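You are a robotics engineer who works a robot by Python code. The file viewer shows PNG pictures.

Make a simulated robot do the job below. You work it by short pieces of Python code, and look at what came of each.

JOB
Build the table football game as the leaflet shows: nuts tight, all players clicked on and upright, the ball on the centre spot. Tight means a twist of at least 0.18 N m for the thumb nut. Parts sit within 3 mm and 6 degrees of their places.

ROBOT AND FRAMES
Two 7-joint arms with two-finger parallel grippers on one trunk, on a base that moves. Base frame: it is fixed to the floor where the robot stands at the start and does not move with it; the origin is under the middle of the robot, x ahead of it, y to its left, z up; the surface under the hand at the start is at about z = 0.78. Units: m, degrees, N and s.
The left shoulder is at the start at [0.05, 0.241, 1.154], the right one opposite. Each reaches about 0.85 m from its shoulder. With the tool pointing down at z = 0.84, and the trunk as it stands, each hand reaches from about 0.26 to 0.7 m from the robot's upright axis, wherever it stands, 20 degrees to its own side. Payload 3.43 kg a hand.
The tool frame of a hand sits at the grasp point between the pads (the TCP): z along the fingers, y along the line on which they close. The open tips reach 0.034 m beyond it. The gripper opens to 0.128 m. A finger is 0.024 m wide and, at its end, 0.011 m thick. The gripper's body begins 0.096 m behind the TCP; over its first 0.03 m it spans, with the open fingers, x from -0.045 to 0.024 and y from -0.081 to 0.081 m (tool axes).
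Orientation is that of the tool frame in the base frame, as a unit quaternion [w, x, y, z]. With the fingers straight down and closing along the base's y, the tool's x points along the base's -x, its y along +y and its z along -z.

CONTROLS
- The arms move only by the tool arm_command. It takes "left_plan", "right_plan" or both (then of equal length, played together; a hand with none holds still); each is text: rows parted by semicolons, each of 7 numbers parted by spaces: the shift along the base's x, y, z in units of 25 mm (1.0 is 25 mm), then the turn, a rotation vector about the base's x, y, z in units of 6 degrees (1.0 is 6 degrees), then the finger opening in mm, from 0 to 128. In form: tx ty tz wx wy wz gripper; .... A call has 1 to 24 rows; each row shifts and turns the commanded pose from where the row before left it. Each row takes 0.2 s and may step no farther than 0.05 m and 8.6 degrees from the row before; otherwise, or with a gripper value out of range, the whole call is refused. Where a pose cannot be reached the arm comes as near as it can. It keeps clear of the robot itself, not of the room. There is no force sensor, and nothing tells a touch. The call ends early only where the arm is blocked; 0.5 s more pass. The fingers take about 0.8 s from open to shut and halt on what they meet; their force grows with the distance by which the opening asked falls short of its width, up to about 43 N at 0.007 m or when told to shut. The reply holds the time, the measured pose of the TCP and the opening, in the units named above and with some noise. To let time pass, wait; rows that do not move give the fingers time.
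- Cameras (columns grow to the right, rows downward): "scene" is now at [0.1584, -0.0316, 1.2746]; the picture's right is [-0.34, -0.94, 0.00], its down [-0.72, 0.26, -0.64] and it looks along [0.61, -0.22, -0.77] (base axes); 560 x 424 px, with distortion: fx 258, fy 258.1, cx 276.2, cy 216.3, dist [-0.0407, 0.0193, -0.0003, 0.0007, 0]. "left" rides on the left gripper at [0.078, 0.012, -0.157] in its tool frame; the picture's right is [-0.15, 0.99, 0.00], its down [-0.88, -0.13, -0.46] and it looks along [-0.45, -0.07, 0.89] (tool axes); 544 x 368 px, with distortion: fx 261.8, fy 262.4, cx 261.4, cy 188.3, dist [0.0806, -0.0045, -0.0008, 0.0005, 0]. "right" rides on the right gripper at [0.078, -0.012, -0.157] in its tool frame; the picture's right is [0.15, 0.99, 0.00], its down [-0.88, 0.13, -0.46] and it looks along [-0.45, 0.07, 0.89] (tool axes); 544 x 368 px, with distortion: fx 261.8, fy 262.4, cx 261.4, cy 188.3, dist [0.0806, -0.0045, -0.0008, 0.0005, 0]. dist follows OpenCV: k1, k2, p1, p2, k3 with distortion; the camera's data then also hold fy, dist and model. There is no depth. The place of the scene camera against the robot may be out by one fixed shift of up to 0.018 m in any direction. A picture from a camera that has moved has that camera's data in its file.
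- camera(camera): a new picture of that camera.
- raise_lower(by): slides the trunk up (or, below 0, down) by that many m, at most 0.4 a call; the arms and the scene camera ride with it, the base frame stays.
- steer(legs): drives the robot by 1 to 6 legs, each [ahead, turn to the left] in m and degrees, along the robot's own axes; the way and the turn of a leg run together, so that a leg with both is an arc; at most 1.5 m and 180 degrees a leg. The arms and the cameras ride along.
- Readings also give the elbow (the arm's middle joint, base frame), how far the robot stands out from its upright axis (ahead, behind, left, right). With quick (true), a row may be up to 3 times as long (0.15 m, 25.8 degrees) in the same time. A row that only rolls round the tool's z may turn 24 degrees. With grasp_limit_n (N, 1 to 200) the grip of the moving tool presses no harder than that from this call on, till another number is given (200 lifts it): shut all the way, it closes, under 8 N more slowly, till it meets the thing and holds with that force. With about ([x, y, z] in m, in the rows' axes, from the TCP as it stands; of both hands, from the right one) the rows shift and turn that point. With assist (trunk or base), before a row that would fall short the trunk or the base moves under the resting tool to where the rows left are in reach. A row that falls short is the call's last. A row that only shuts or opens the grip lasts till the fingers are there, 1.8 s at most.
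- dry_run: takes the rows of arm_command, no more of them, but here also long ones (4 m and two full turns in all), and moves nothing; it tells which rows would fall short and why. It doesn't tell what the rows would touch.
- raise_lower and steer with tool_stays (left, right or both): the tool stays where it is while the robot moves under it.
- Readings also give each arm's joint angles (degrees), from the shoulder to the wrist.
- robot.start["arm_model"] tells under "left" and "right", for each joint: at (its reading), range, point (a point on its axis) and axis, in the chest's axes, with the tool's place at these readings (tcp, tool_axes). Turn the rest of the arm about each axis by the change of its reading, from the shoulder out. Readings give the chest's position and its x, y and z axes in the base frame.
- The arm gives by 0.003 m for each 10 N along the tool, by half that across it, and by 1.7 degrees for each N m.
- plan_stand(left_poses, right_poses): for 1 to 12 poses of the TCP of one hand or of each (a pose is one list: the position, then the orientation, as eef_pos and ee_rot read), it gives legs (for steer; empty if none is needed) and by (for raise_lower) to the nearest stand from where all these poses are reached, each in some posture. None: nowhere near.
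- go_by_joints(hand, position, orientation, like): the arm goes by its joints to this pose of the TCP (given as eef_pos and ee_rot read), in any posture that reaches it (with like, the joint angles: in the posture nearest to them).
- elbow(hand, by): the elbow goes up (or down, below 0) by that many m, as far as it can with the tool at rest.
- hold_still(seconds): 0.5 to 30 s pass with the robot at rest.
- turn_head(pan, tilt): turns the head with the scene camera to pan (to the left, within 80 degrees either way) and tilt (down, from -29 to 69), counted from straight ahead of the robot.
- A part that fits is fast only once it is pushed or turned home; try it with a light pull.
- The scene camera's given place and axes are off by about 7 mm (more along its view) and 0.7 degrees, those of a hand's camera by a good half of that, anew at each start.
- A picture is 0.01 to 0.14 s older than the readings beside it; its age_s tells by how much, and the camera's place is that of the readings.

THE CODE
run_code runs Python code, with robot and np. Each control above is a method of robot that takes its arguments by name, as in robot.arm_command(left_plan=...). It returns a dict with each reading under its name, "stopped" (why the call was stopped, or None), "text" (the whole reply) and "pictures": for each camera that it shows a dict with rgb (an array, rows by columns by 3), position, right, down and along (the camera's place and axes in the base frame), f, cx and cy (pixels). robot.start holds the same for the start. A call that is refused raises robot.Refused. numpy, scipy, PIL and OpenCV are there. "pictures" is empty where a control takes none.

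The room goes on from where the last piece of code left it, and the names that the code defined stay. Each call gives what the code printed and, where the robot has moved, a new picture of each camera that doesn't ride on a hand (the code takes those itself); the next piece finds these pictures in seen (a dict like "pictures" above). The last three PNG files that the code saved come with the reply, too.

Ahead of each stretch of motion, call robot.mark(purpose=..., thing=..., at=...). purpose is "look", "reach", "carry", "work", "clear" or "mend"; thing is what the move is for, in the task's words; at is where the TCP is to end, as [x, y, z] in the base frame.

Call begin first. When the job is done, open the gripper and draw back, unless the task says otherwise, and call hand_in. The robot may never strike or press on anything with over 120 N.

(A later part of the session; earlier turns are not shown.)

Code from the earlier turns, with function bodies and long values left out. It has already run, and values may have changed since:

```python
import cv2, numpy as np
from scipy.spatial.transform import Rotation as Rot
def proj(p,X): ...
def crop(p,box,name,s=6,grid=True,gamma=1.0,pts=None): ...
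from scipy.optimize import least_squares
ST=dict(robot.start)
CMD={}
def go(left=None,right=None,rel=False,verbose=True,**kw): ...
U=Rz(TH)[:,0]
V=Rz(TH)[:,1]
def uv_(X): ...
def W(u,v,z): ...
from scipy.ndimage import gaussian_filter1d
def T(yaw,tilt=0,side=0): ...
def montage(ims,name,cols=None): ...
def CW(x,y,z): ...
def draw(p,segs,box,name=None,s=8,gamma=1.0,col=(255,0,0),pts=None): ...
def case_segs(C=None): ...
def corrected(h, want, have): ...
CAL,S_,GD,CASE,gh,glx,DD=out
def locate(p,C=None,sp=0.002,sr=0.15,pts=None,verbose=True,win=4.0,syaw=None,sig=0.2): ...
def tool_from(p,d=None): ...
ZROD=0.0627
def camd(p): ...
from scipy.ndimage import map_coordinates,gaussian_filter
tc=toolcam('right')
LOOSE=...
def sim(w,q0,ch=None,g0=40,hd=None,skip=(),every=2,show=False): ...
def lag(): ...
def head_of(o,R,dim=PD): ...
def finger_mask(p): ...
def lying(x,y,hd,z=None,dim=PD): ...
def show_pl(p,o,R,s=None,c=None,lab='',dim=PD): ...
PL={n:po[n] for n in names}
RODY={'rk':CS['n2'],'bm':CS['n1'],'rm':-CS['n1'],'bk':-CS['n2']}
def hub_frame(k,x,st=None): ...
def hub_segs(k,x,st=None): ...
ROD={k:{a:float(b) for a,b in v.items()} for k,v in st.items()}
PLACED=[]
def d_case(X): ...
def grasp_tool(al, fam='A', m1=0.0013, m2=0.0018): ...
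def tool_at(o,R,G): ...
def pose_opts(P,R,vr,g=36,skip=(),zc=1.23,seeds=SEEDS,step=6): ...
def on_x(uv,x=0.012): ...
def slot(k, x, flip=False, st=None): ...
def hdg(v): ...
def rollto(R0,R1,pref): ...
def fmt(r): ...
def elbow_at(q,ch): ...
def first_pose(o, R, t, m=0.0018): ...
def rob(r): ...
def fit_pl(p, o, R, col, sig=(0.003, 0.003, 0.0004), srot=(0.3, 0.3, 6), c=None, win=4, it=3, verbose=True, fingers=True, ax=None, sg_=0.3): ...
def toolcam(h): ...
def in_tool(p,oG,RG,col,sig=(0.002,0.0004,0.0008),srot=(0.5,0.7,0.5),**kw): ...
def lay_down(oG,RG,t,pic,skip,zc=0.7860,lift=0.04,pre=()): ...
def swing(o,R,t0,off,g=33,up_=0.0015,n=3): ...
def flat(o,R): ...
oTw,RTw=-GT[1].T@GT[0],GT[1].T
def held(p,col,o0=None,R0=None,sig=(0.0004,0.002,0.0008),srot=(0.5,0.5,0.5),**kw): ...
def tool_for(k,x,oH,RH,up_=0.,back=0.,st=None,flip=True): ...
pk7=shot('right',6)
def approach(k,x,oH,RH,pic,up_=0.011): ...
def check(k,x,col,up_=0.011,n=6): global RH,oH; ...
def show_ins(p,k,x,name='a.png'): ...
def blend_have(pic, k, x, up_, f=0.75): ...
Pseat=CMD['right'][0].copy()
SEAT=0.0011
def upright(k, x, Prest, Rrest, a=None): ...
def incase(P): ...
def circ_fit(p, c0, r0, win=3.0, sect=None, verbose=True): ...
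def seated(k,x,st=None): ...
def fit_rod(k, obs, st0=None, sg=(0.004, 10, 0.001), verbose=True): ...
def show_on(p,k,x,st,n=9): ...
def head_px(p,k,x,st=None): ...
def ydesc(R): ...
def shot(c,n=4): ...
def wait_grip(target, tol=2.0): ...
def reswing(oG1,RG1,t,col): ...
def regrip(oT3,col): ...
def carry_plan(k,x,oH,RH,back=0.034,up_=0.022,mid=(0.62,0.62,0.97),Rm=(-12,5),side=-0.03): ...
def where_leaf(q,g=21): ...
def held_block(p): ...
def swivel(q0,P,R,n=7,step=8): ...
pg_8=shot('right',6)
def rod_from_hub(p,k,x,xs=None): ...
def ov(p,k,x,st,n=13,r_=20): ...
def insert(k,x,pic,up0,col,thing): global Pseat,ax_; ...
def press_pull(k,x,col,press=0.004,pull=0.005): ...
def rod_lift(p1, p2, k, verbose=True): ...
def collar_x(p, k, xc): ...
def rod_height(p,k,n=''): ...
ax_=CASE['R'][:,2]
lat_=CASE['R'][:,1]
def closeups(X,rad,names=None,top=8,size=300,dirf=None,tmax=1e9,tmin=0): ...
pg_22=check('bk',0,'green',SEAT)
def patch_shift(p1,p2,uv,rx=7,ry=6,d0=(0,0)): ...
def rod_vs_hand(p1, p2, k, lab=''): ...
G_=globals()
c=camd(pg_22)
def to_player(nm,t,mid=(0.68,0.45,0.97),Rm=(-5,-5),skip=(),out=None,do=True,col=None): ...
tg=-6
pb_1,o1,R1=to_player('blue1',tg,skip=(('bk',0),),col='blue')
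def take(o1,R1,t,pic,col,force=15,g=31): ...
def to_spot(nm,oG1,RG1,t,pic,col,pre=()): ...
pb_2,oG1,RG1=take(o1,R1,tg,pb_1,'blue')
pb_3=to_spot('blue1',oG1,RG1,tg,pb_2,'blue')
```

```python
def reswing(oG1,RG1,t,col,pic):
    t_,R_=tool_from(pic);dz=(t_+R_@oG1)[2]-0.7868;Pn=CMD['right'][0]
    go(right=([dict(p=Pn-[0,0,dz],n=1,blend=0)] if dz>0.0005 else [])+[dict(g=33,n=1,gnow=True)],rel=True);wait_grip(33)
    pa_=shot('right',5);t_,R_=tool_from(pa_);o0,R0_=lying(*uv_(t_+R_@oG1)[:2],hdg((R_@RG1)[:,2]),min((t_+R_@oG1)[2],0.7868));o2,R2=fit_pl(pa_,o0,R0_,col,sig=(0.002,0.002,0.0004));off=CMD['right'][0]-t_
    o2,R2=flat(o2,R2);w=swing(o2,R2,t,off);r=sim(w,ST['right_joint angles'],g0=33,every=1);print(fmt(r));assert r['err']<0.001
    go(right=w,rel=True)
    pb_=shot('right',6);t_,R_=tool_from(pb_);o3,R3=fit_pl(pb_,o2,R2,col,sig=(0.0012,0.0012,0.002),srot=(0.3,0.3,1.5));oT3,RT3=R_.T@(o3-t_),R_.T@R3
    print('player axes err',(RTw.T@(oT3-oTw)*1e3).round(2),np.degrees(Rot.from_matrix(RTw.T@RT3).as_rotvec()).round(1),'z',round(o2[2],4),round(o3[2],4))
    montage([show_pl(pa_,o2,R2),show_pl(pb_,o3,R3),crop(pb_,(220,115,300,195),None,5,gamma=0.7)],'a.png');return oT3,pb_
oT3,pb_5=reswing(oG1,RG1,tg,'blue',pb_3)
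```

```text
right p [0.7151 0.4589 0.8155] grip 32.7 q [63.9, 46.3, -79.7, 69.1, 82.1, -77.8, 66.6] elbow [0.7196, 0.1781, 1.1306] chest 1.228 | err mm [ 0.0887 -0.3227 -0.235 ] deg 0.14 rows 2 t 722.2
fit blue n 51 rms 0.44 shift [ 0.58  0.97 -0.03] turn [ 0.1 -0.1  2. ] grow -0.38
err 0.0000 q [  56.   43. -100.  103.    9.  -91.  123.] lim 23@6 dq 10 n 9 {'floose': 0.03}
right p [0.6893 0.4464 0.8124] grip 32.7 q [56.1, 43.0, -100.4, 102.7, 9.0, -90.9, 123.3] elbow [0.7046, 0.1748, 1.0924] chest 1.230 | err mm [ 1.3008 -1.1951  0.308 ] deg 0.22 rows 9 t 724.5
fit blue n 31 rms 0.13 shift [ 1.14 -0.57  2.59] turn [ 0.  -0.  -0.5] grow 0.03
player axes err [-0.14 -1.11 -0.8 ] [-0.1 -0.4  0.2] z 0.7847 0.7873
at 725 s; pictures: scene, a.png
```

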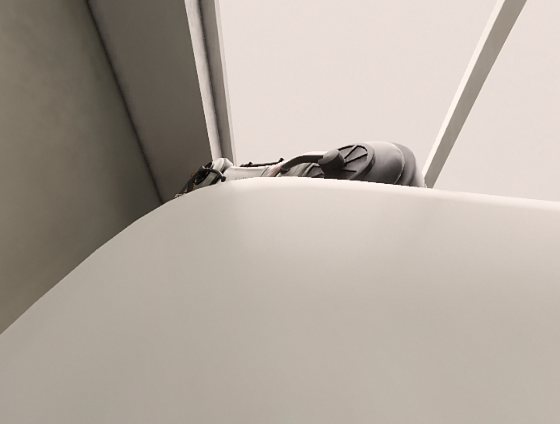

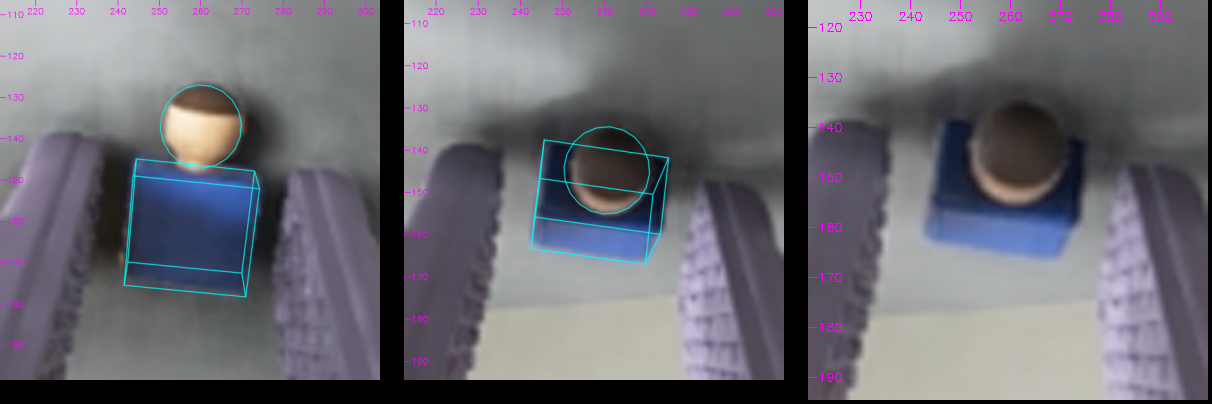

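```python
oH,RH=regrip(oT3,'blue')
for k in('bm','rm'):
  for x in(0.0545,0,-0.0545):
    print(k,x,end=' ');w,r,Pq,Rq=carry_plan(k,x,oH,RH)
```

```text
right p [0.6895 0.4488 0.8108] grip 21.2 q [56.0, 42.8, -100.3, 102.3, 8.9, -90.7, 123.3] elbow [0.7054, 0.1771, 1.0936] chest 1.230 | err mm [ 0.893   0.7941 -0.2895] deg 0.22 rows 2 t 725.6
fit blue n 15 rms 0.07 shift [-0.    0.86 -0.04] turn [0.  0.  0.1] grow 0.01
   held: off in player axes (across, chest, up) [-0.    0.86 -0.04] turn [0.  0.  0.1]
circle [260.81 147.19] 9.92 n 25 med 0.05
head model [259.81 147.15]
bm 0.0545 err 0.0000 q [  89.   99. -124.   63.  151.  -38.  108.] lim 13@5 dq 9 n 26 {'fcase': 0.02, 'frods': 0.008, 'floose': 0.046} leaf 0.113
bm 0 err 0.0000 q [  86.  106. -118.   81.  134.  -30.  123.] lim 21@6 dq 8 n 26 {'fcase': 0.053, 'frods': 0.008, 'floose': 0.046} leaf 0.103
bm -0.0545 err 0.0000 q [  80.  110. -114.   95.  120.  -23.  139.] lim 16@7 dq 8 n 26 {'fcase': 0.019, 'frods': 0.008, 'floose': 0.046} leaf 0.090
rm 0.0545 err 0.0000 q [  98.  114. -125.   68.  139.  -44.  106.] lim 21@6 dq 8 n 26 {'case': 0.054, 'fcase': 0.017, 'frods': 0.008, 'loose': 0.053, 'floose': 0.035} leaf 0.090
rm 0 err 0.0000 q [  94.  121. -121.   85.  129.  -37.  117.] lim 16@2 dq 8 n 26 {'case': 0.055, 'fcase': 0.056, 'frods': 0.008, 'loose': 0.053, 'floose': 0.031} leaf 0.079
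rm -0.0545 err 0.0000 q [  90.  126. -120.   99.  119.  -30.  128.] lim 11@2 dq 8 n 26 {'case': 0.055, 'fcase': 0.021, 'frods': 0.008, 'loose': 0.053, 'floose': 0.036} leaf 0.064
at 726 s; pictures: scene, a.png
```

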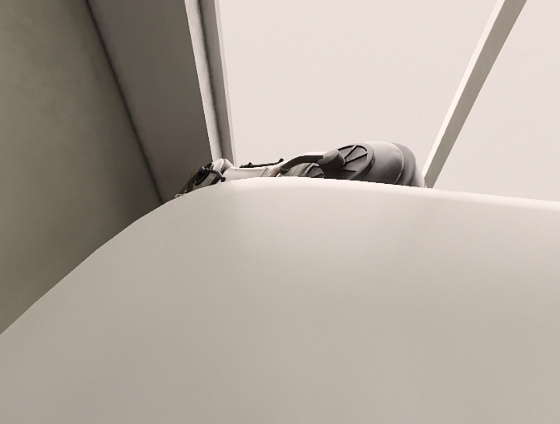

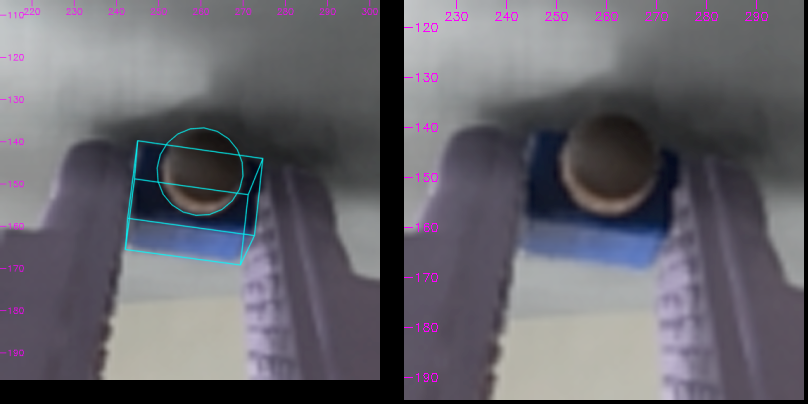

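```python
def carry(k,x,col,**kw):
    global oH,RH
    w,r,Pq,Rq=carry_plan(k,x,oH,RH,**kw);assert r['err']<0.001 and r['c']['leaf']>0.04 and 0.020<ST['right_grip_width']<0.0225
    robot.mark(purpose='carry',thing=col+' player',at=[float(v) for v in Pq]);go(right=w,rel=True)
    p=shot('right',6);locate(p,win=6);oH,RH=held(p,col,oH,RH);circ_fit(p,proj(tc,head_of(oH,RH)[None])[0],9.9,2);print('head model',proj(tc,head_of(oH,RH)[None])[0].round(2))
    free=[x_ for x_ in(-0.0545,0,0.0545) if (k,x_) not in PLACED];st=rod_from_hub(p,k,x,free)
    draw(camd(p),case_segs()+sum([hub_segs(k,x_) for x_ in free],[]),(0,0,544,368),'r.png',2.4)
    montage([ov(p,k,x,ROD[k]),ov(p,k,x,st),show_pl(p,oH,RH,c=tc),crop(p,(220,100,300,180),None,6)],'a.png',2);return p,st
pb_7,st=carry('bm',0.0545,'blue')
```

```text
err 0.0000 q [  89.   99. -124.   63.  151.  -38.  108.] lim 13@5 dq 9 n 26 {'fcase': 0.02, 'frods': 0.008, 'floose': 0.046} leaf 0.113
right p [1.0022 0.1213 0.9081] grip 21.2 q [88.7, 107.2, -118.5, 68.2, 145.7, -40.0, 107.8] elbow [0.6929, -0.1167, 1.2215] chest 1.231 | err mm [1.6873 0.9363 1.7838] deg 0.44 rows 24 t 731.0
locate: n 165 rms 0.08 d mm [ 0.05 -0.01 -0.73] deg [ 0.06 -0.09  0.07] sd [0.41 0.29 0.24]
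fit blue n 16 rms 0.06 shift [ 0.   -0.04  0.03] turn [ 0.  -0.  -0.1] grow 0.05
   held: off in player axes (across, chest, up) [-0.    0.82 -0.01] turn [0. 0. 0.]
circle [260.65 147.09] 9.97 n 35 med 0.10
head model [259.83 147.07]
bm from hub: s -0.17 a 1.89 dy 0.40 was -0.27 2.01 0.04 n [50, 39, 26] peg tip moved [0.1 0.4 0. ]
at 731 s; pictures: scene, r.png, a.png
```

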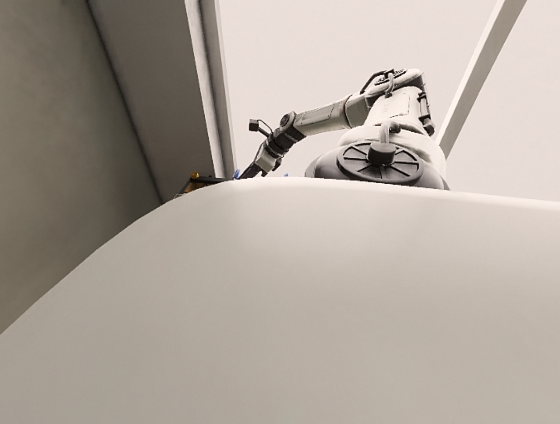

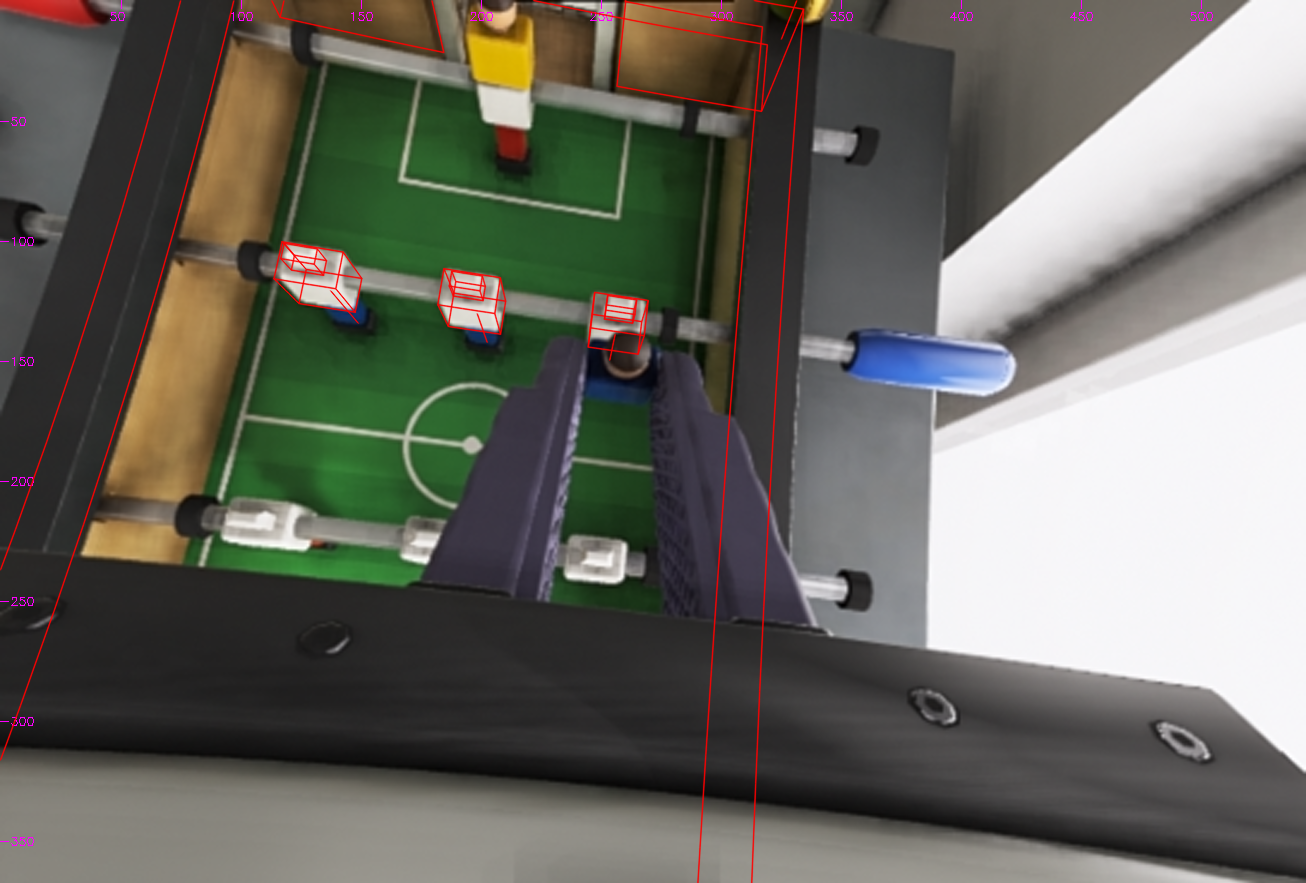

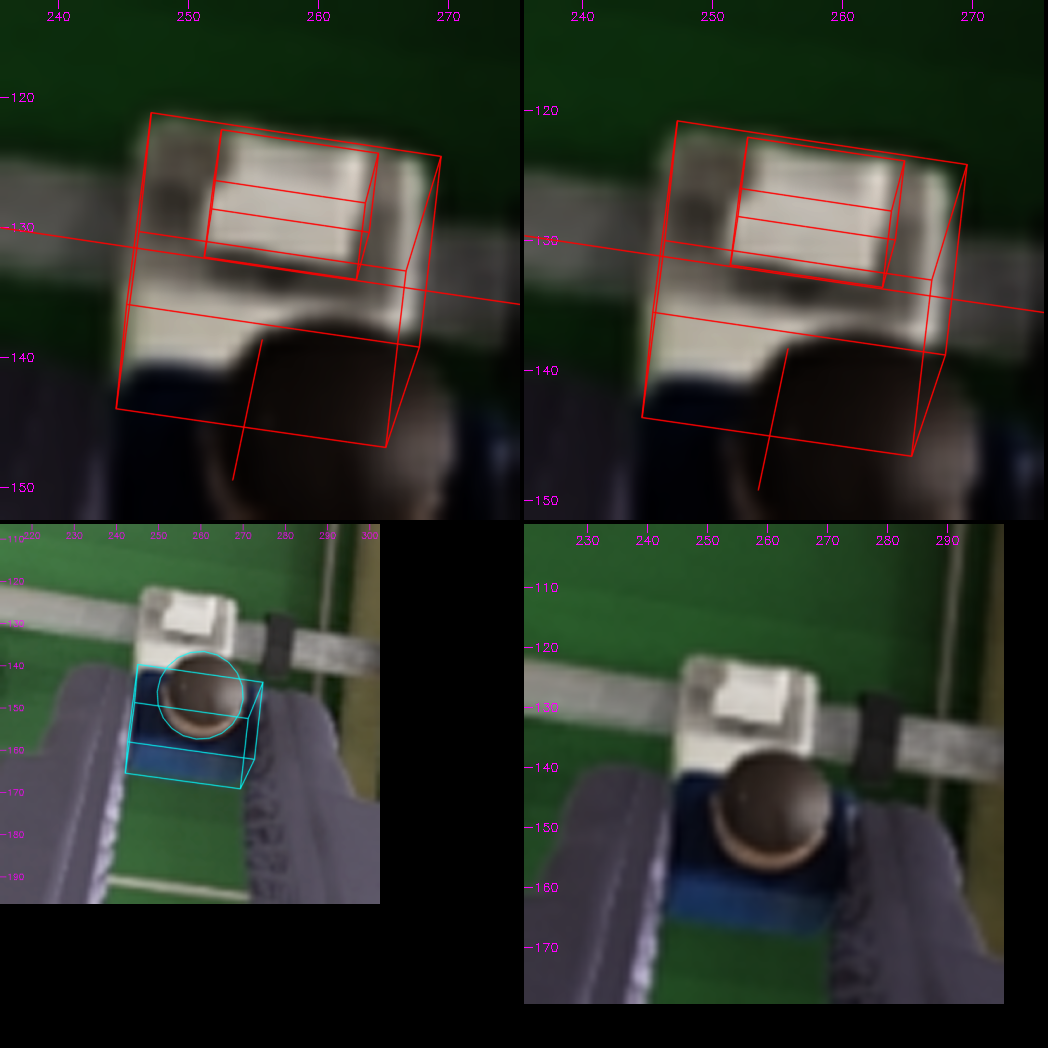

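```python
for ref in(pk7,pg_8): print([patch_shift(ref,pb_7,u,6,5)[0].round(2) for u in((236,168),(282,175))])
ROD['bm']=dict(st,s=st['s']-0.0002,dy=0.0002)
approach('bm',0.0545,oH,RH,pb_7,0.012)
pb_8=check('bm',0.0545,'blue',0.012);show_ins(pb_8,'bm',0.0545)
```

```text
[array([-0.3 ,  0.18]), array([0.07, 0.06])]
[array([-0.59,  0.58]), array([ 0.4 , -0.16])]
right p [1.0106 0.1531 0.8966] grip 21.2 q [90.0, 101.4, -122.3, 64.7, 149.5, -38.2, 107.8] elbow [0.7121, -0.0901, 1.2181] chest 1.231 | err mm [-0.9896  0.6902 -0.193 ] deg 0.27 rows 4 t 732.0
locate: n 150 rms 0.08 d mm [ 1.14 -1.71 -0.21] deg [ 0.13 -0.11  0.13] sd [0.4  0.32 0.22]
fit blue n 16 rms 0.07 shift [-0.   -0.19  0.04] turn [0. 0. 0.] grow 0.06
   held: off in player axes (across, chest, up) [-0.    0.63  0.03] turn [0.1 0.  0.1]
have-want (case axes) mm [-1.2  -0.43 -0.72] deg [-0.08  0.13  0.  ]
at 732 s; pictures: scene, a.png
```

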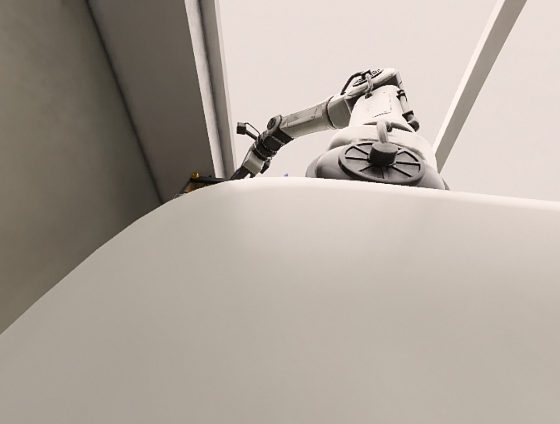

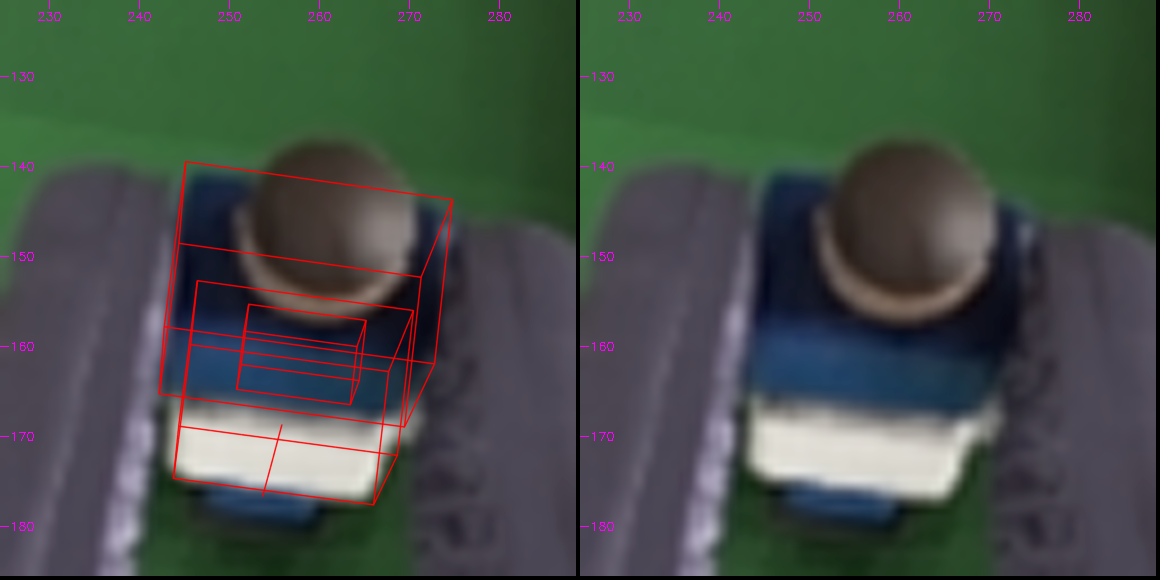

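```python
def hub_px(p,y0=171.5):
    # left edge, right edge and lower edge of the white hub that shows under the held player
    g=gaussian_filter(p['rgb'].astype(float).min(2),0.4);e=np.array([0.989,0.149]);n=np.array([-0.149,0.989]);o=np.array([255.,y0])
    def edge(q,d,w=4):
        t=np.arange(-w,w,0.05);v=map_coordinates(g,[q[1]+d[1]*t,q[0]+d[0]*t],order=1);dv=-np.gradient(gaussian_filter1d(v,5));j=np.argmax(dv);w_=np.clip(dv-0.5*dv[j],0,None)*(np.abs(t-t[j])<1.5);return w_@t/w_.sum()
    lo=np.mean([3+edge(o+e*s+n*3,n) for s in(-9,-8,8,9)]);o2=o+n*(lo-2.2)
    L=-11.5-edge(o2-e*11.5,-e);Rr=11.5+edge(o2+e*11.5,e);return np.round([L,Rr,(L+Rr)/2,lo],2)
for n in('pk8','pk9','pk11','pg_9','pg_10','pg_20','pg_22','pb_8'):
    p_=G_[n];k,x={'pk':('rk',0),'pg':('bk',0),'pb':('bm',0.0545)}[n[:2]];print(n,hub_px(p_,171.5 if n in('pk8','pg_9','pb_8') else 169.5))
```

```text
pk8 [-11.61  10.76  -0.43   3.35]
pk9 [-11.44  11.77   0.16   3.3 ]
pk11 [-11.42  11.77   0.18   3.25]
pg_9 [-11.88  10.74  -0.57   4.64]
pg_10 [-11.27  11.78   0.26   3.2 ]
pg_20 [-11.12  11.67   0.27   3.19]
pg_22 [-11.01  11.61   0.3    3.19]
pb_8 [-11.3   11.41   0.06   4.19]
at 732 s; pictures: none, as the robot has not moved
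```

```python
def rod_vs_hand(p1,p2,k,lab=''):
    c=camd(p1);st=ROD[k];xc=0.076 if k[1]=='k' else XC;X=np.array([CW(x+st['s'],RODY[k]+st['dy'],ZROD+st['dz']) for x in(-xc,xc)]);uv=proj(c,X)
    sh=[patch_shift(p1,p2,u,7,3) for u in uv];e=(uv[1]-uv[0])/np.linalg.norm(uv[1]-uv[0]);D=((X-c['position'])@c['along']).mean();dr=-(sh[1][0]-sh[0][0])@e/np.linalg.norm(uv[1]-uv[0])*D*1e3
    c2=camd(p2);X=hub_frame(k,0)[0];dc=((X-c2['position'])@c2['along']-(X-c['position'])@c['along'])*1e3
    print(lab,'rod moved away from the hand by %.2f mm, the case by %.2f'%(dr,dc),'collar shifts',[s_[0].round(2) for s_ in sh],[round(s_[1],2) for s_ in sh]);return dr,dc
XC=0.076
def click(k,x,pic,up0,col,fix=(0,0)):
    # fix: what the pictures add (mm, case x and y) to the error that the model gives
    global Pseat,ax_,lat_
    h=tool_from(pic);have=(h[0]+CASE['R']@np.r_[fix,0]*1e-3,h[1]);a=corrected('right',tool_for(k,x,oH,RH,0.0105),have);b=corrected('right',tool_for(k,x,oH,RH,SEAT),have)
    Pseat=b[0].copy();ax_,lat_=hub_frame(k,x)[1][:,2],hub_frame(k,x)[1][:,1]
    robot.mark(purpose='work',thing=col+' player (click onto the peg)',at=[float(v) for v in b[0]])
    go(right=[dict(p=a[0],R=a[1],n=1,blend=0),dict(p=b[0]+0.001*ax_,R=b[1],n=3),dict(p=b[0]-0.0028*ax_+0.0008*lat_,n=2)],rel=True)
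    p=check(k,x,col,SEAT);zc=(tool_from(p)[0]+tool_from(p)[1]@oH-(tool_for(k,x,oH,RH,SEAT)[0]+tool_for(k,x,oH,RH,SEAT)[1]@oH))@ax_;print('stops at %.2f mm'%(zc*1e3),hub_px(p,169.5));show_ins(p,k,x);return p,zc
def tug(k,x,p1,zc,col,by=0.0010):
    global Ptug
    Ptug=Pseat+(zc+by)*ax_;go(right=[dict(p=Ptug,n=2,blend=0)],rel=True);p=check(k,x,col,SEAT);rod_vs_hand(p1,p,k);print(hub_px(p,169.5))
    c=camd(p);montage([draw(c,[],(0,110,544,220),None,3,pts=[CW(x_+ROD[k]['s'],RODY[k],ZROD-0.002) for x_ in(-XC,XC)])]+[np.concatenate([crop(P_,(228,120,292,184),None,8,gamma=0.8) for P_ in(p1,p)],1)],'a.png',1);return p
pb_9,zc=click('bm',0.0545,pb_8,0.012,'blue',fix=(0.7,0.0))
if zc<0.0022: pb_10=tug('bm',0.0545,pb_9,zc,'blue')
```

```text
right p [1.0133 0.153  0.8866] grip 21.2 q [91.6, 99.7, -127.0, 63.0, 154.7, -37.0, 103.6] elbow [0.7153, -0.0817, 1.2162] chest 1.229 | err mm [ 0.6319 -0.8006  2.7521] deg 0.64 rows 6 t 733.5
locate: n 152 rms 0.08 d mm [ 0.4  -2.62 -0.61] deg [ 0.   -0.04  0.08] sd [0.35 0.28 0.2 ]
fit blue n 16 rms 0.06 shift [ 0.   -0.11  0.01] turn [ 0.  -0.  -0.1] grow 0.02
   held: off in player axes (across, chest, up) [0.   0.53 0.04] turn [ 0.1 -0.   0. ]
have-want (case axes) mm [-0.16  0.5   0.01] deg [ 0.26 -0.18 -0.12]
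stops at 0.10 mm [-11.81  11.26  -0.27   4.24]
right p [1.0129 0.153  0.887 ] grip 21.2 q [90.8, 100.1, -125.6, 63.6, 152.9, -37.1, 105.2] elbow [0.7141, -0.086, 1.2151] chest 1.230 | err mm [ 0.5671  0.065  -0.7181] deg 0.53 rows 2 t 734.2
locate: n 154 rms 0.08 d mm [ 0.23 -1.39 -0.37] deg [ 0.06 -0.1   0.02] sd [0.36 0.28 0.19]
fit blue n 16 rms 0.06 shift [0.   0.02 0.02] turn [ 0.  -0.  -0.1] grow 0.05
   held: off in player axes (across, chest, up) [0.   0.55 0.06] turn [ 0.1 -0.  -0.1]
have-want (case axes) mm [-0.46  0.34  0.45] deg [-0.18 -0.03 -0.18]
 rod moved away from the hand by -0.28 mm, the case by 0.46 collar shifts [array([-0.24, -0.28]), array([-0.01,  0.03])] [np.float64(0.07), np.float64(0.06)]
[-11.72  11.06  -0.33   4.21]
at 734 s; pictures: scene, a.png
```

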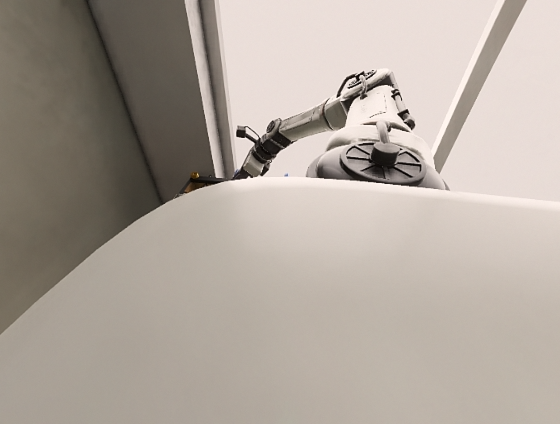

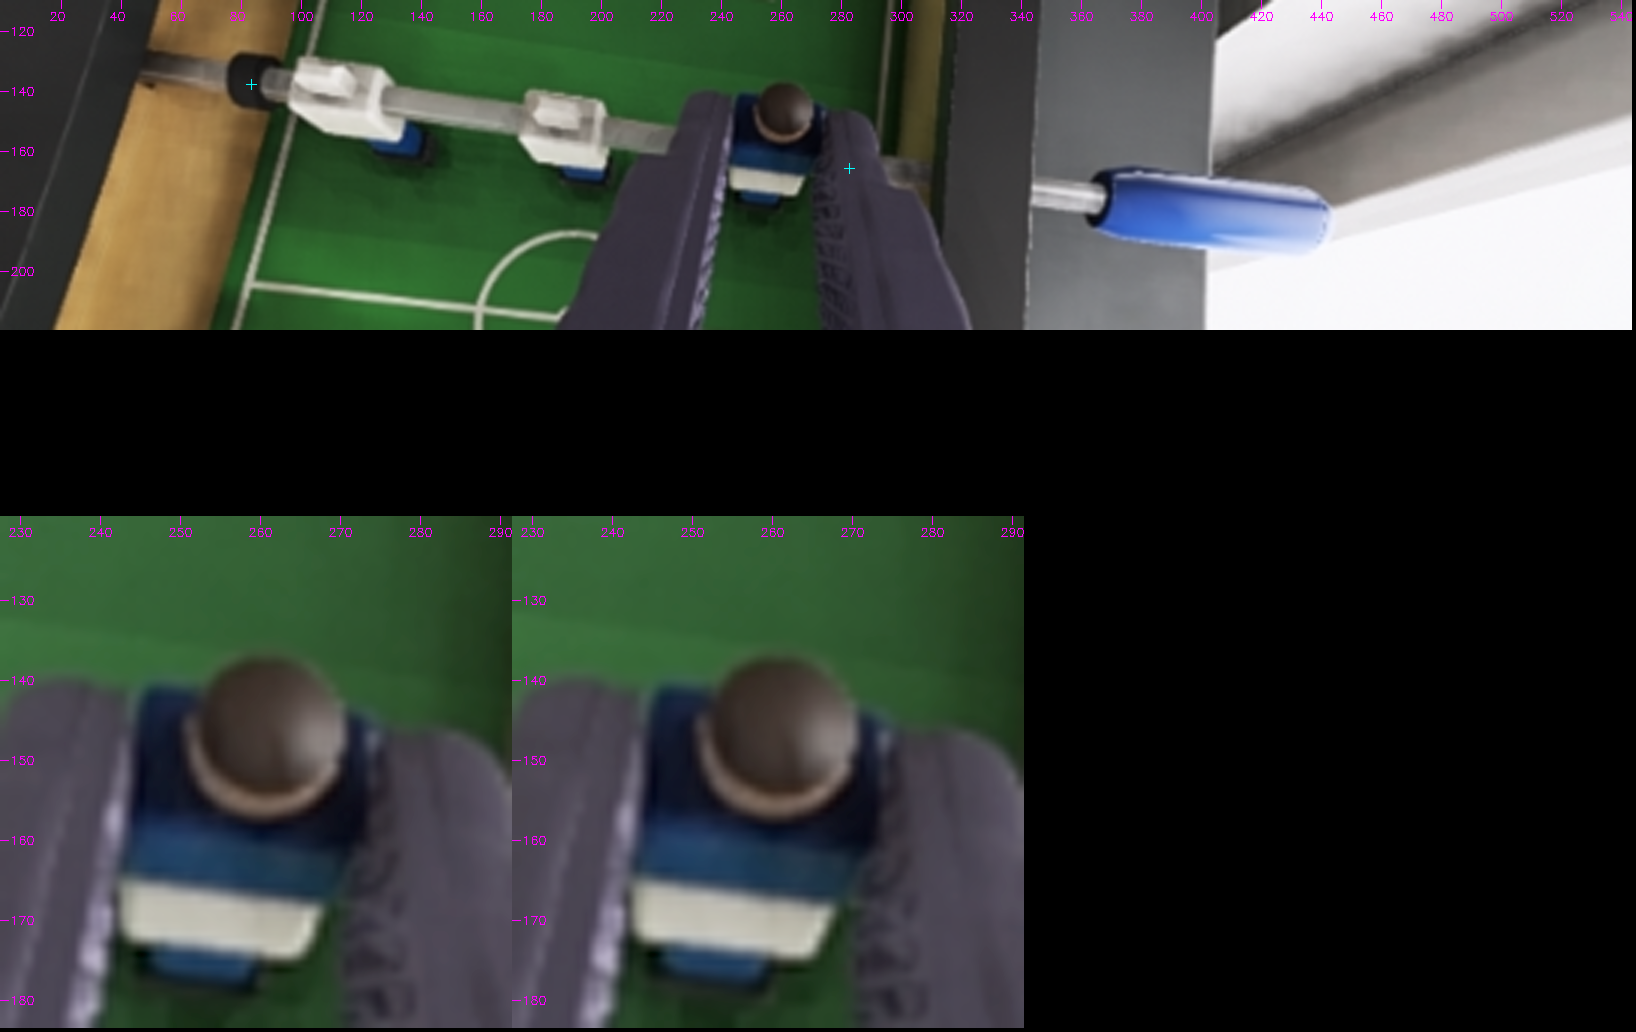

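```python
def rod_vs_hand(p1,p2,k,x=0.,lab=''):
    # fit of the rod's shift (slide, lift, tilt) between two pictures in the hand's frame, beside the same for the case
    c=camd(p1);st=ROD[k];hs=-1 if k[0]=='r' else 1;fm=finger_mask(p1);P_=lambda x_,z=0,y=0:CW(x_+st['s'],RODY[k]+st['dy']+y,ZROD+st['dz']+z)
    rod=[P_(x_) for x_ in(-0.076,0.076,hs*0.141,-hs*0.139)]+([P_(x_,0.008) for x_ in(-0.0545,0,0.0545) if abs(x_-x)>0.01] if k[1]=='m' else [])
    case=[CW(x_,RODY[k]+y,z) for x_,z in((-0.106,0.073),(0.106,0.073),(-0.089,0.072),(0.089,0.072)) for y in(-0.015,0.018)];res=[]
    for pts in(rod,case):
        A=[];b=[]
        for X in pts:
            uv=proj(c,X[None])[0]
            if not(12<uv[0]<532 and 8<uv[1]<360) or fm[int(uv[1])-4:int(uv[1])+5,int(uv[0])-8:int(uv[0])+9].any(): continue
            s_,e_=patch_shift(p1,p2,uv,7,3);J=[(proj(c,(X+CASE['R'][:,i]*1e-3)[None])[0]-uv)[0] for i in(0,2)];A.append(J);b.append(s_[0])
        if pts is rod: A.append([(proj(c,(P_(x)+CASE['R'][:,i]*1e-3)[None])[0]-proj(c,P_(x)[None])[0])[0] for i in(0,2)]);b.append(patch_shift(p1,p2,(255,171),14,2)[0][0])
        s=least_squares(lambda v:np.array(A)@v-b,[0,0],loss='soft_l1',f_scale=0.08);res.append((s.x[1],len(b),np.abs(s.fun).max()))
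    print(lab,'against the hand the rod sank %.2f mm (n %d, worst %.2f px), the case %.2f mm (n %d, worst %.2f px)'%(-res[0][0],*res[0][1:],-res[1][0],*res[1][1:]));return -res[0][0],-res[1][0]
for a_,b_,k,x in(('pk10','pk11','rk',0),('pg_18','pg_19','bk',0),('pg_21','pg_22','bk',0),('pb_9','pb_10','bm',0.0545)): rod_vs_hand(G_[a_],G_[b_],k,x,a_+'>'+b_)
print([ (u,patch_shift(pb_9,pb_10,u,7,3)[0].round(2)) for u in((84,137),(112,140),(188,150),(367,175),(343,160),(402,150),(316,140),(48,150))])
```

```text
pk10>pk11 against the hand the rod sank -0.04 mm (n 5, worst 0.05 px), the case 0.33 mm (n 8, worst 3.03 px)
pg_18>pg_19 against the hand the rod sank 1.83 mm (n 5, worst 0.10 px), the case 1.50 mm (n 8, worst 1.90 px)
pg_21>pg_22 against the hand the rod sank 0.09 mm (n 5, worst 0.37 px), the case 0.90 mm (n 8, worst 0.85 px)
pb_9>pb_10 against the hand the rod sank -0.14 mm (n 5, worst 0.17 px), the case 0.05 mm (n 6, worst 0.58 px)
[((84, 137), array([-0.23, -0.3 ])), ((112, 140), array([-0.18, -0.04])), ((188, 150), array([0.18, 0.02])), ((367, 175), array([-0.1 ,  0.09])), ((343, 160), array([0.15, 0.67])), ((402, 150), array([0.57, 0.07])), ((316, 140), array([0.1 , 2.84])), ((48, 150), array([1.71, 0.61]))]
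at 734 s; pictures: none, as the robot has not moved
```

```python
def rod_vs_hand(p1,p2,k,x=0.,lab=''):
    c=camd(p1);st=ROD[k];hs=-1 if k[0]=='r' else 1;fm=finger_mask(p1);P_=lambda x_,z=0,y=0:CW(x_+st['s'],RODY[k]+st['dy']+y,ZROD+st['dz']+z)
    rod=[P_(x_) for x_ in(-0.076,0.076,hs*0.141,-hs*0.139)]+([P_(x_,0.008) for x_ in(-0.0545,0,0.0545) if abs(x_-x)>0.01] if k[1]=='m' else []);A=[];b=[]
    for X in rod:
        uv=proj(c,X[None])[0]
        if not(12<uv[0]<532 and 8<uv[1]<360) or fm[int(uv[1])-4:int(uv[1])+5,int(uv[0])-8:int(uv[0])+9].any(): continue
        A.append([(proj(c,(X+CASE['R'][:,i]*1e-3)[None])[0]-uv)[0] for i in(0,2)]);b.append(patch_shift(p1,p2,uv,7,3)[0][0])
    A.append([(proj(c,(P_(x)+CASE['R'][:,i]*1e-3)[None])[0]-proj(c,P_(x)[None])[0])[0] for i in(0,2)]);b.append(patch_shift(p1,p2,(255,171),14,2)[0][0])
    s=least_squares(lambda v:np.array(A)@v-b,[0,0],loss='soft_l1',f_scale=0.08);c2=camd(p2);X=P_(x);dc=((X-c2['position'])@c2['along']-(X-c['position'])@c['along'])*1e3
    print(lab,'against the hand the rod sank %.2f mm (n %d, worst %.2f px), the case %.2f mm'%(-s.x[1],len(b),np.abs(s.fun).max(),dc));return -s.x[1],dc
def tug(k,x,p1,zc,col,by=0.0015):
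    global Ptug
    Ptug=Pseat+(zc+by)*ax_;go(right=[dict(p=Ptug,n=2,blend=0)],rel=True);p=check(k,x,col,SEAT);res=rod_vs_hand(p1,p,k,x);print(hub_px(p,169.5))
    montage([crop(P_,(228,120,292,184),None,8,gamma=0.8) for P_ in(p1,p)],'a.png');return p,res
pb_11,res=tug('bm',0.0545,pb_9,zc,'blue',0.0017)
```

```text
right p [1.0131 0.1528 0.8871] grip 21.2 q [90.8, 100.1, -125.6, 63.5, 153.0, -37.2, 105.1] elbow [0.7167, -0.0848, 1.2172] chest 1.230 | err mm [ 0.7754 -0.1135 -1.3178] deg 0.53 rows 2 t 734.6
locate: n 154 rms 0.08 d mm [ 0.25 -1.39 -0.28] deg [ 0.04 -0.11  0.03] sd [0.36 0.28 0.19]
fit blue n 16 rms 0.06 shift [0.   0.01 0.01] turn [ 0.  -0.  -0.1] grow 0.02
   held: off in player axes (across, chest, up) [0.   0.55 0.07] turn [ 0.1 -0.1 -0.2]
have-want (case axes) mm [-0.25  0.19  0.53] deg [-0.21  0.01 -0.27]
 against the hand the rod sank -0.06 mm (n 5, worst 0.10 px), the case 0.44 mm
[-11.71  11.06  -0.32   4.21]
at 735 s; pictures: scene, a.png
```

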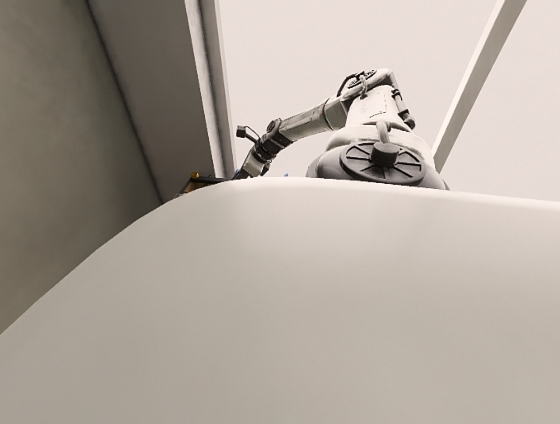

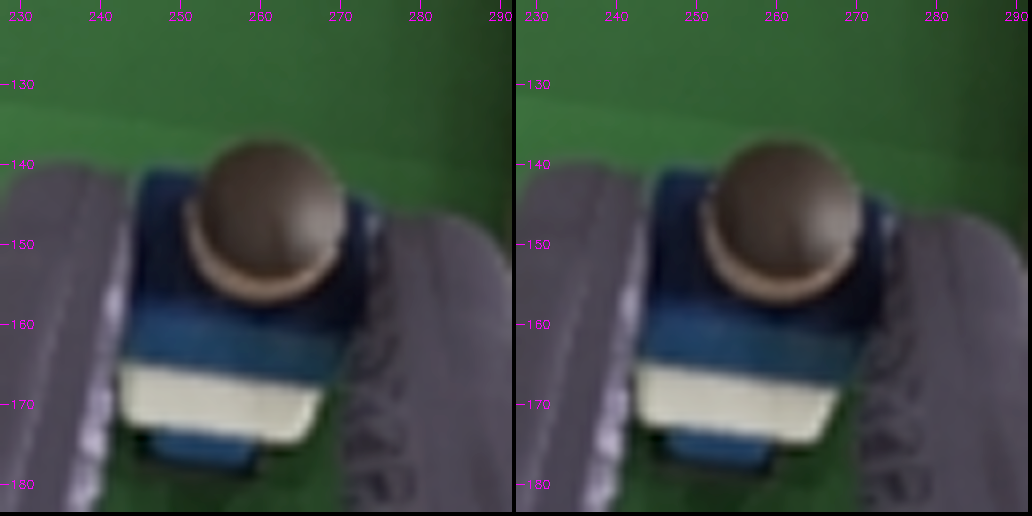

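```python
def settle(k,x,zc,col,thing=None):
    # back to the seat with a light grip, the rod turned upright and centred
    Pu,Ru=upright(k,x,Pseat+(zc+0.0002)*ax_,CMD['right'][1]);Pu=Pu-CASE['R'][:,0]*ROD[k]['s'];ROD[k]=dict(ROD[k],a=0.,s=0.)
    go(right=[dict(p=Pu,R=Ru,n=3,blend=0)],rel=True,grasp_limit_n=3)
    if ST['right_grip_width']<0.0214: go(right=[dict(n=1)],rel=True)
    robot.mark(purpose='clear',thing=col+' player',at=[float(v) for v in Pu+[0,0,0.06]])
    go(right=[dict(g=31,n=1,gnow=True)],rel=True);wait_grip(31);PLACED.append((k,x))
    p=shot('right',6);locate(p,win=6);xs=[x_ for x_ in(-0.0545,0,0.0545)]
    ROD[k]=fit_rod(k,[(p,x_,col,head_px(p,k,x_)) if (k,x_) in PLACED else (p,x_,None,None) for x_ in xs])
    montage([show_on(p,k,x_,ROD[k],8) for x_ in xs],'a.png');return p
pb_12=settle('bm',0.0545,zc,'blue')
to_player('blue2',0,mid=(0.70,0.53,0.97),skip=(('bm',0.0545),),do=False);to_player('blue2',-6,mid=(0.70,0.53,0.97),skip=(('bm',0.0545),),do=False)
```

```text
right p [1.0153 0.1543 0.889 ] grip 21.8 q [89.4, 99.0, -123.8, 62.5, 150.3, -38.5, 108.1] elbow [0.7176, -0.079, 1.2196] chest 1.230 | err mm [2.0922 0.1275 1.2547] deg 0.13 rows 3 t 735.5
right p [1.0153 0.1542 0.8889] grip 30.8 q [89.4, 99.0, -123.8, 62.5, 150.3, -38.5, 108.0] elbow [0.7176, -0.079, 1.2196] chest 1.230 | err mm [2.0922 0.0275 1.1547] deg 0.24 rows 1 t 736.5
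locate: n 149 rms 0.07 d mm [ 1.06 -1.41  0.21] deg [ 0.08 -0.12  0.15] sd [0.38 0.28 0.19]
bm s 0.88 mm  a 0.56 deg  dy 0.85 mm sd [0.07 0.19 0.06] n [(58, 0), (35, 0), (9, 40)] rms 0.53
blue2 0 err 0.0000 q [  70.   89. -106.  116.   72.  -58.   46.] lim 19@5 dq 11 n 26 {'fcase': 0.015, 'rods': 0.056, 'frods': 0.005, 'floose': 0.045}
blue2 -6 err 0.0000 q [  70.   86. -104.  111.   80.  -64.   41.] lim 19@5 dq 11 n 26 {'case': 0.056, 'fcase': 0.015, 'rods': 0.058, 'frods': 0.004, 'floose': 0.045}
at 737 s; pictures: scene, a.png
```

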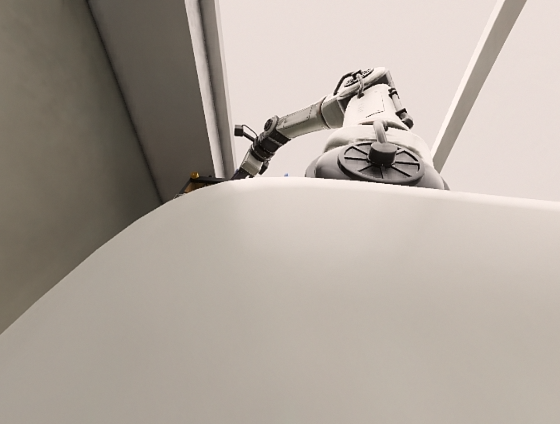

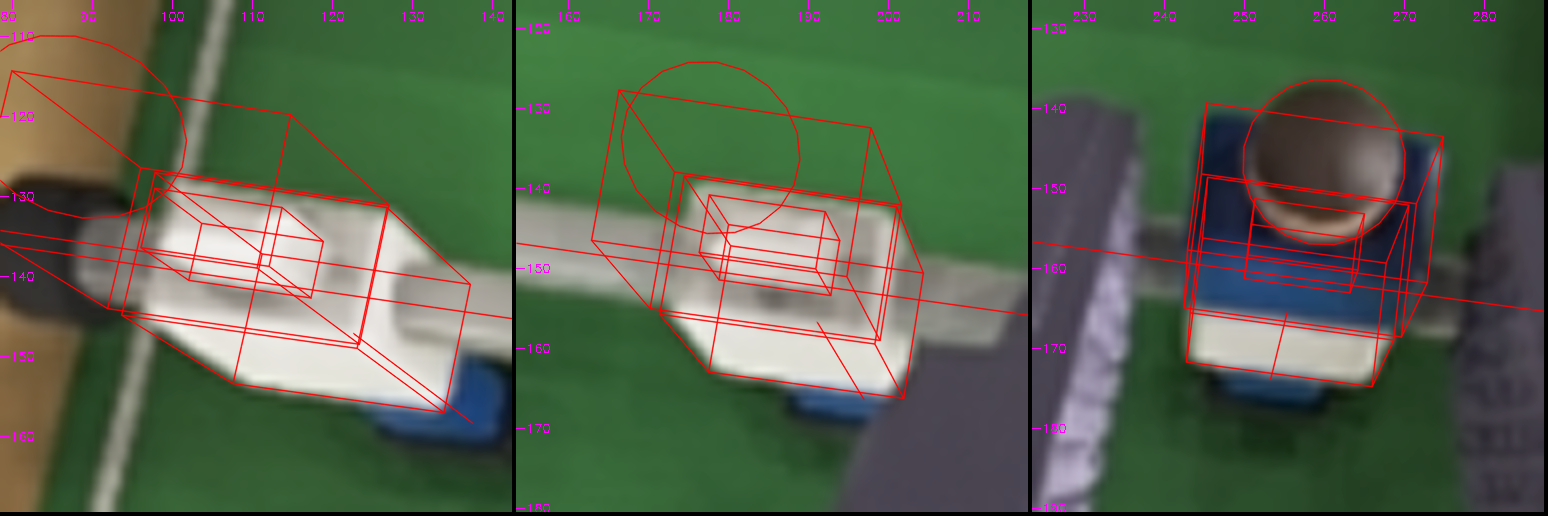

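```python
def to_player(nm,t,mid=(0.68,0.45,0.97),Rm=(-5,-5),skip=(),out=None,do=True,col=None,g=34,over=0.01*U):
    o,R=PL[nm];Pn,Rn=CMD['right'];P0,Rg0=first_pose(o,R,t)
    w=(out or [dict(p=Pn+[0,0,0.02],v=0.025),dict(p=Pn+[0,0,0.065]-0.015*U,R=T(-78,-22))])+[dict(p=W(*mid),R=T(*Rm),g=g),dict(p=P0+[0,0,0.085]+over,R=Rg0),dict(p=P0+[0,0,0.03],v=0.03)]
    r=sim(w+[dict(p=P0)],ST['right_joint angles'],g0=32,skip=(nm,)+tuple(skip),every=1);print(nm,t,fmt(r))
    if not do: return
    assert r['err']<0.001 and r['c']['leaf']>0.035
    robot.mark(purpose='reach',thing=col+' player',at=[float(v) for v in P0]);go(right=w,rel=True)
    p=shot('right',5);o1,R1=fit_pl(p,o,R,col);o1,R1=flat(o1,R1);montage([show_pl(p,o1,R1),cv2.resize(p['rgb'],None,fx=1.6,fy=1.6)],'a.png');return p,o1,R1
tg=0;to_player('blue2',tg,mid=(0.68,0.52,0.98),skip=(('bm',0.0545),),do=False,g=28,over=-0.004*U)
pc_1,o1,R1=to_player('blue2',tg,mid=(0.68,0.52,0.98),skip=(('bm',0.0545),),col='blue',g=28,over=-0.004*U)
```

```text
blue2 0 err 0.0000 q [  68.   89. -104.  116.   72.  -58.   46.] lim 19@5 dq 11 n 26 {'fcase': 0.015, 'rods': 0.056, 'frods': 0.009, 'floose': 0.046}
blue2 0 err 0.0000 q [  68.   89. -104.  116.   72.  -58.   46.] lim 19@5 dq 11 n 26 {'fcase': 0.015, 'rods': 0.056, 'frods': 0.009, 'floose': 0.046}
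right p [0.7178 0.2202 0.8464] grip 28.7 q [63.8, 92.2, -94.5, 119.2, 75.0, -63.3, 44.0] elbow [0.735, -0.0417, 1.2224] chest 1.227 | err mm [0.3648 0.1738 0.2198] deg 0.41 rows 26 t 742.9
fit blue n 43 rms 0.14 shift [-2.33 -0.9  -0.  ] turn [ 0. -0. -0.] grow 0.04
at 743 s; pictures: scene, a.png
```

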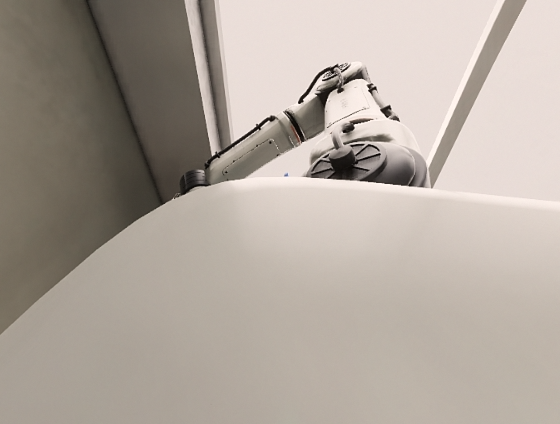

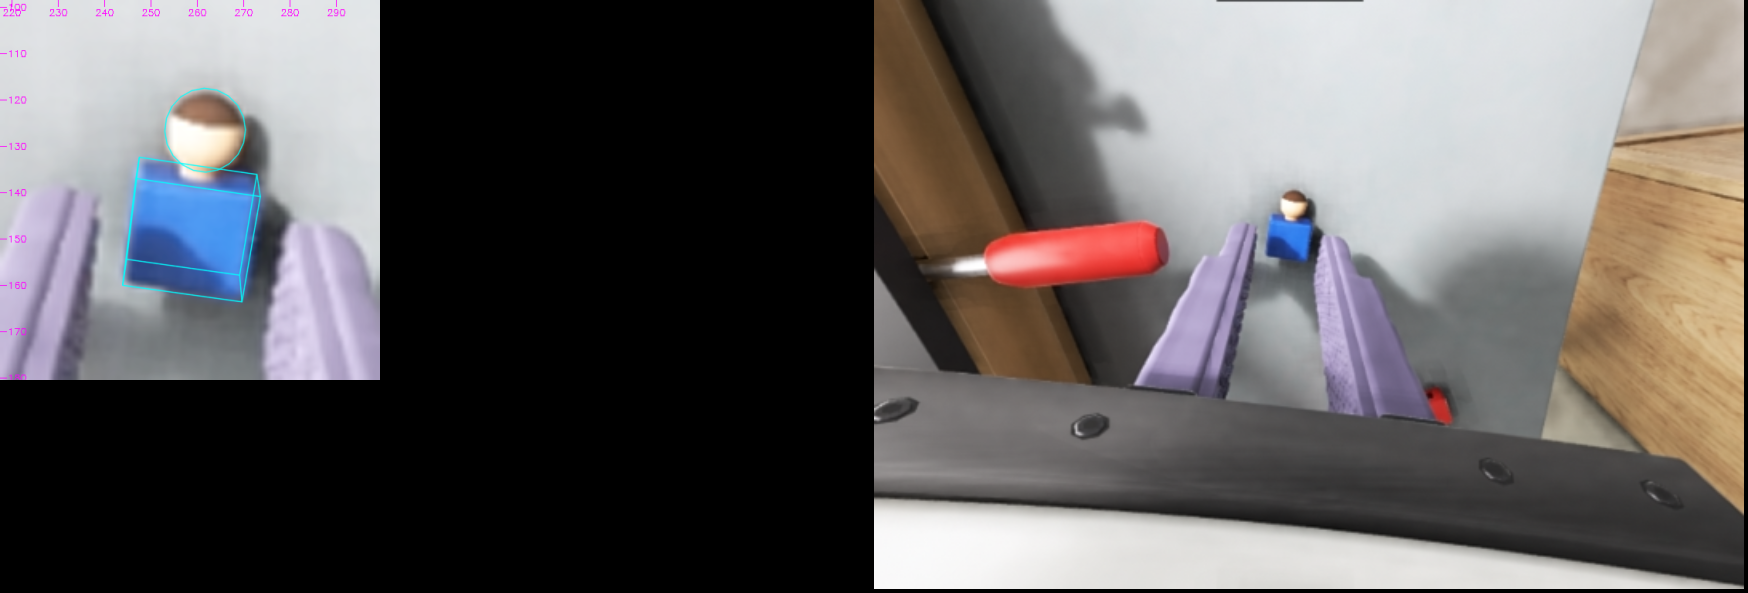

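```python
def to_spot(nm,oG1,RG1,t,pic,col,pre=()):
    w,r=lay_down(oG1,RG1,t,None,(nm,),zc=0.7865,pre=pre);assert r['err']<0.001 and 0.020<ST['right_grip_width']<0.023
    robot.mark(purpose='work',thing=col+' player (turn it for an upright grasp)',at=[float(v) for v in w[-1]['p']])
    go(right=w,rel=True);LOOSE.pop(nm)
    p=shot('right',4);t_,R_=tool_from(p);print('laid at',uv_(t_+R_@oG1));montage([crop(P_,(215,115,305,200),None,6) for P_ in(pic,p)],'a.png');return p
pc_2,oG1,RG1=take(o1,R1,tg,pc_1,'blue',g=28)
pc_3=to_spot('blue2',oG1,RG1,tg,pc_2,'blue',pre=[dict(p=CMD['right'][0]+[0,0,0.04]-0.012*U)])
```

```text
right p [0.7168 0.2198 0.8165] grip 21.9 q [60.7, 89.4, -96.7, 116.7, 71.4, -58.4, 46.0] elbow [0.7412, -0.035, 1.215] chest 1.227 | err mm [0.5285 0.1061 0.1063] deg 0.16 rows 5 t 744.4
fit blue n 21 rms 0.11 shift [ 0.8  -0.    0.07] turn [-0.  -0.   0.1] grow -0.03
in tool [ 0.8  0.  29.1] at [0.5723 0.4816 0.7866]
err 0.0000 q [ 68.  49. -88.  77.  79. -73.  75.] lim 24@4 dq 8 n 11 {'frods': 0.02, 'floose': 0.028}
right p [0.7125 0.4581 0.8167] grip 21.9 q [67.9, 48.7, -88.1, 77.1, 78.7, -72.3, 75.0] elbow [0.7295, 0.1745, 1.1457] chest 1.228 | err mm [ 0.7178 -0.5003  1.1119] deg 0.17 rows 11 t 746.9
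laid at [0.4751 0.7011 0.7865]
at 747 s; pictures: scene, a.png
```

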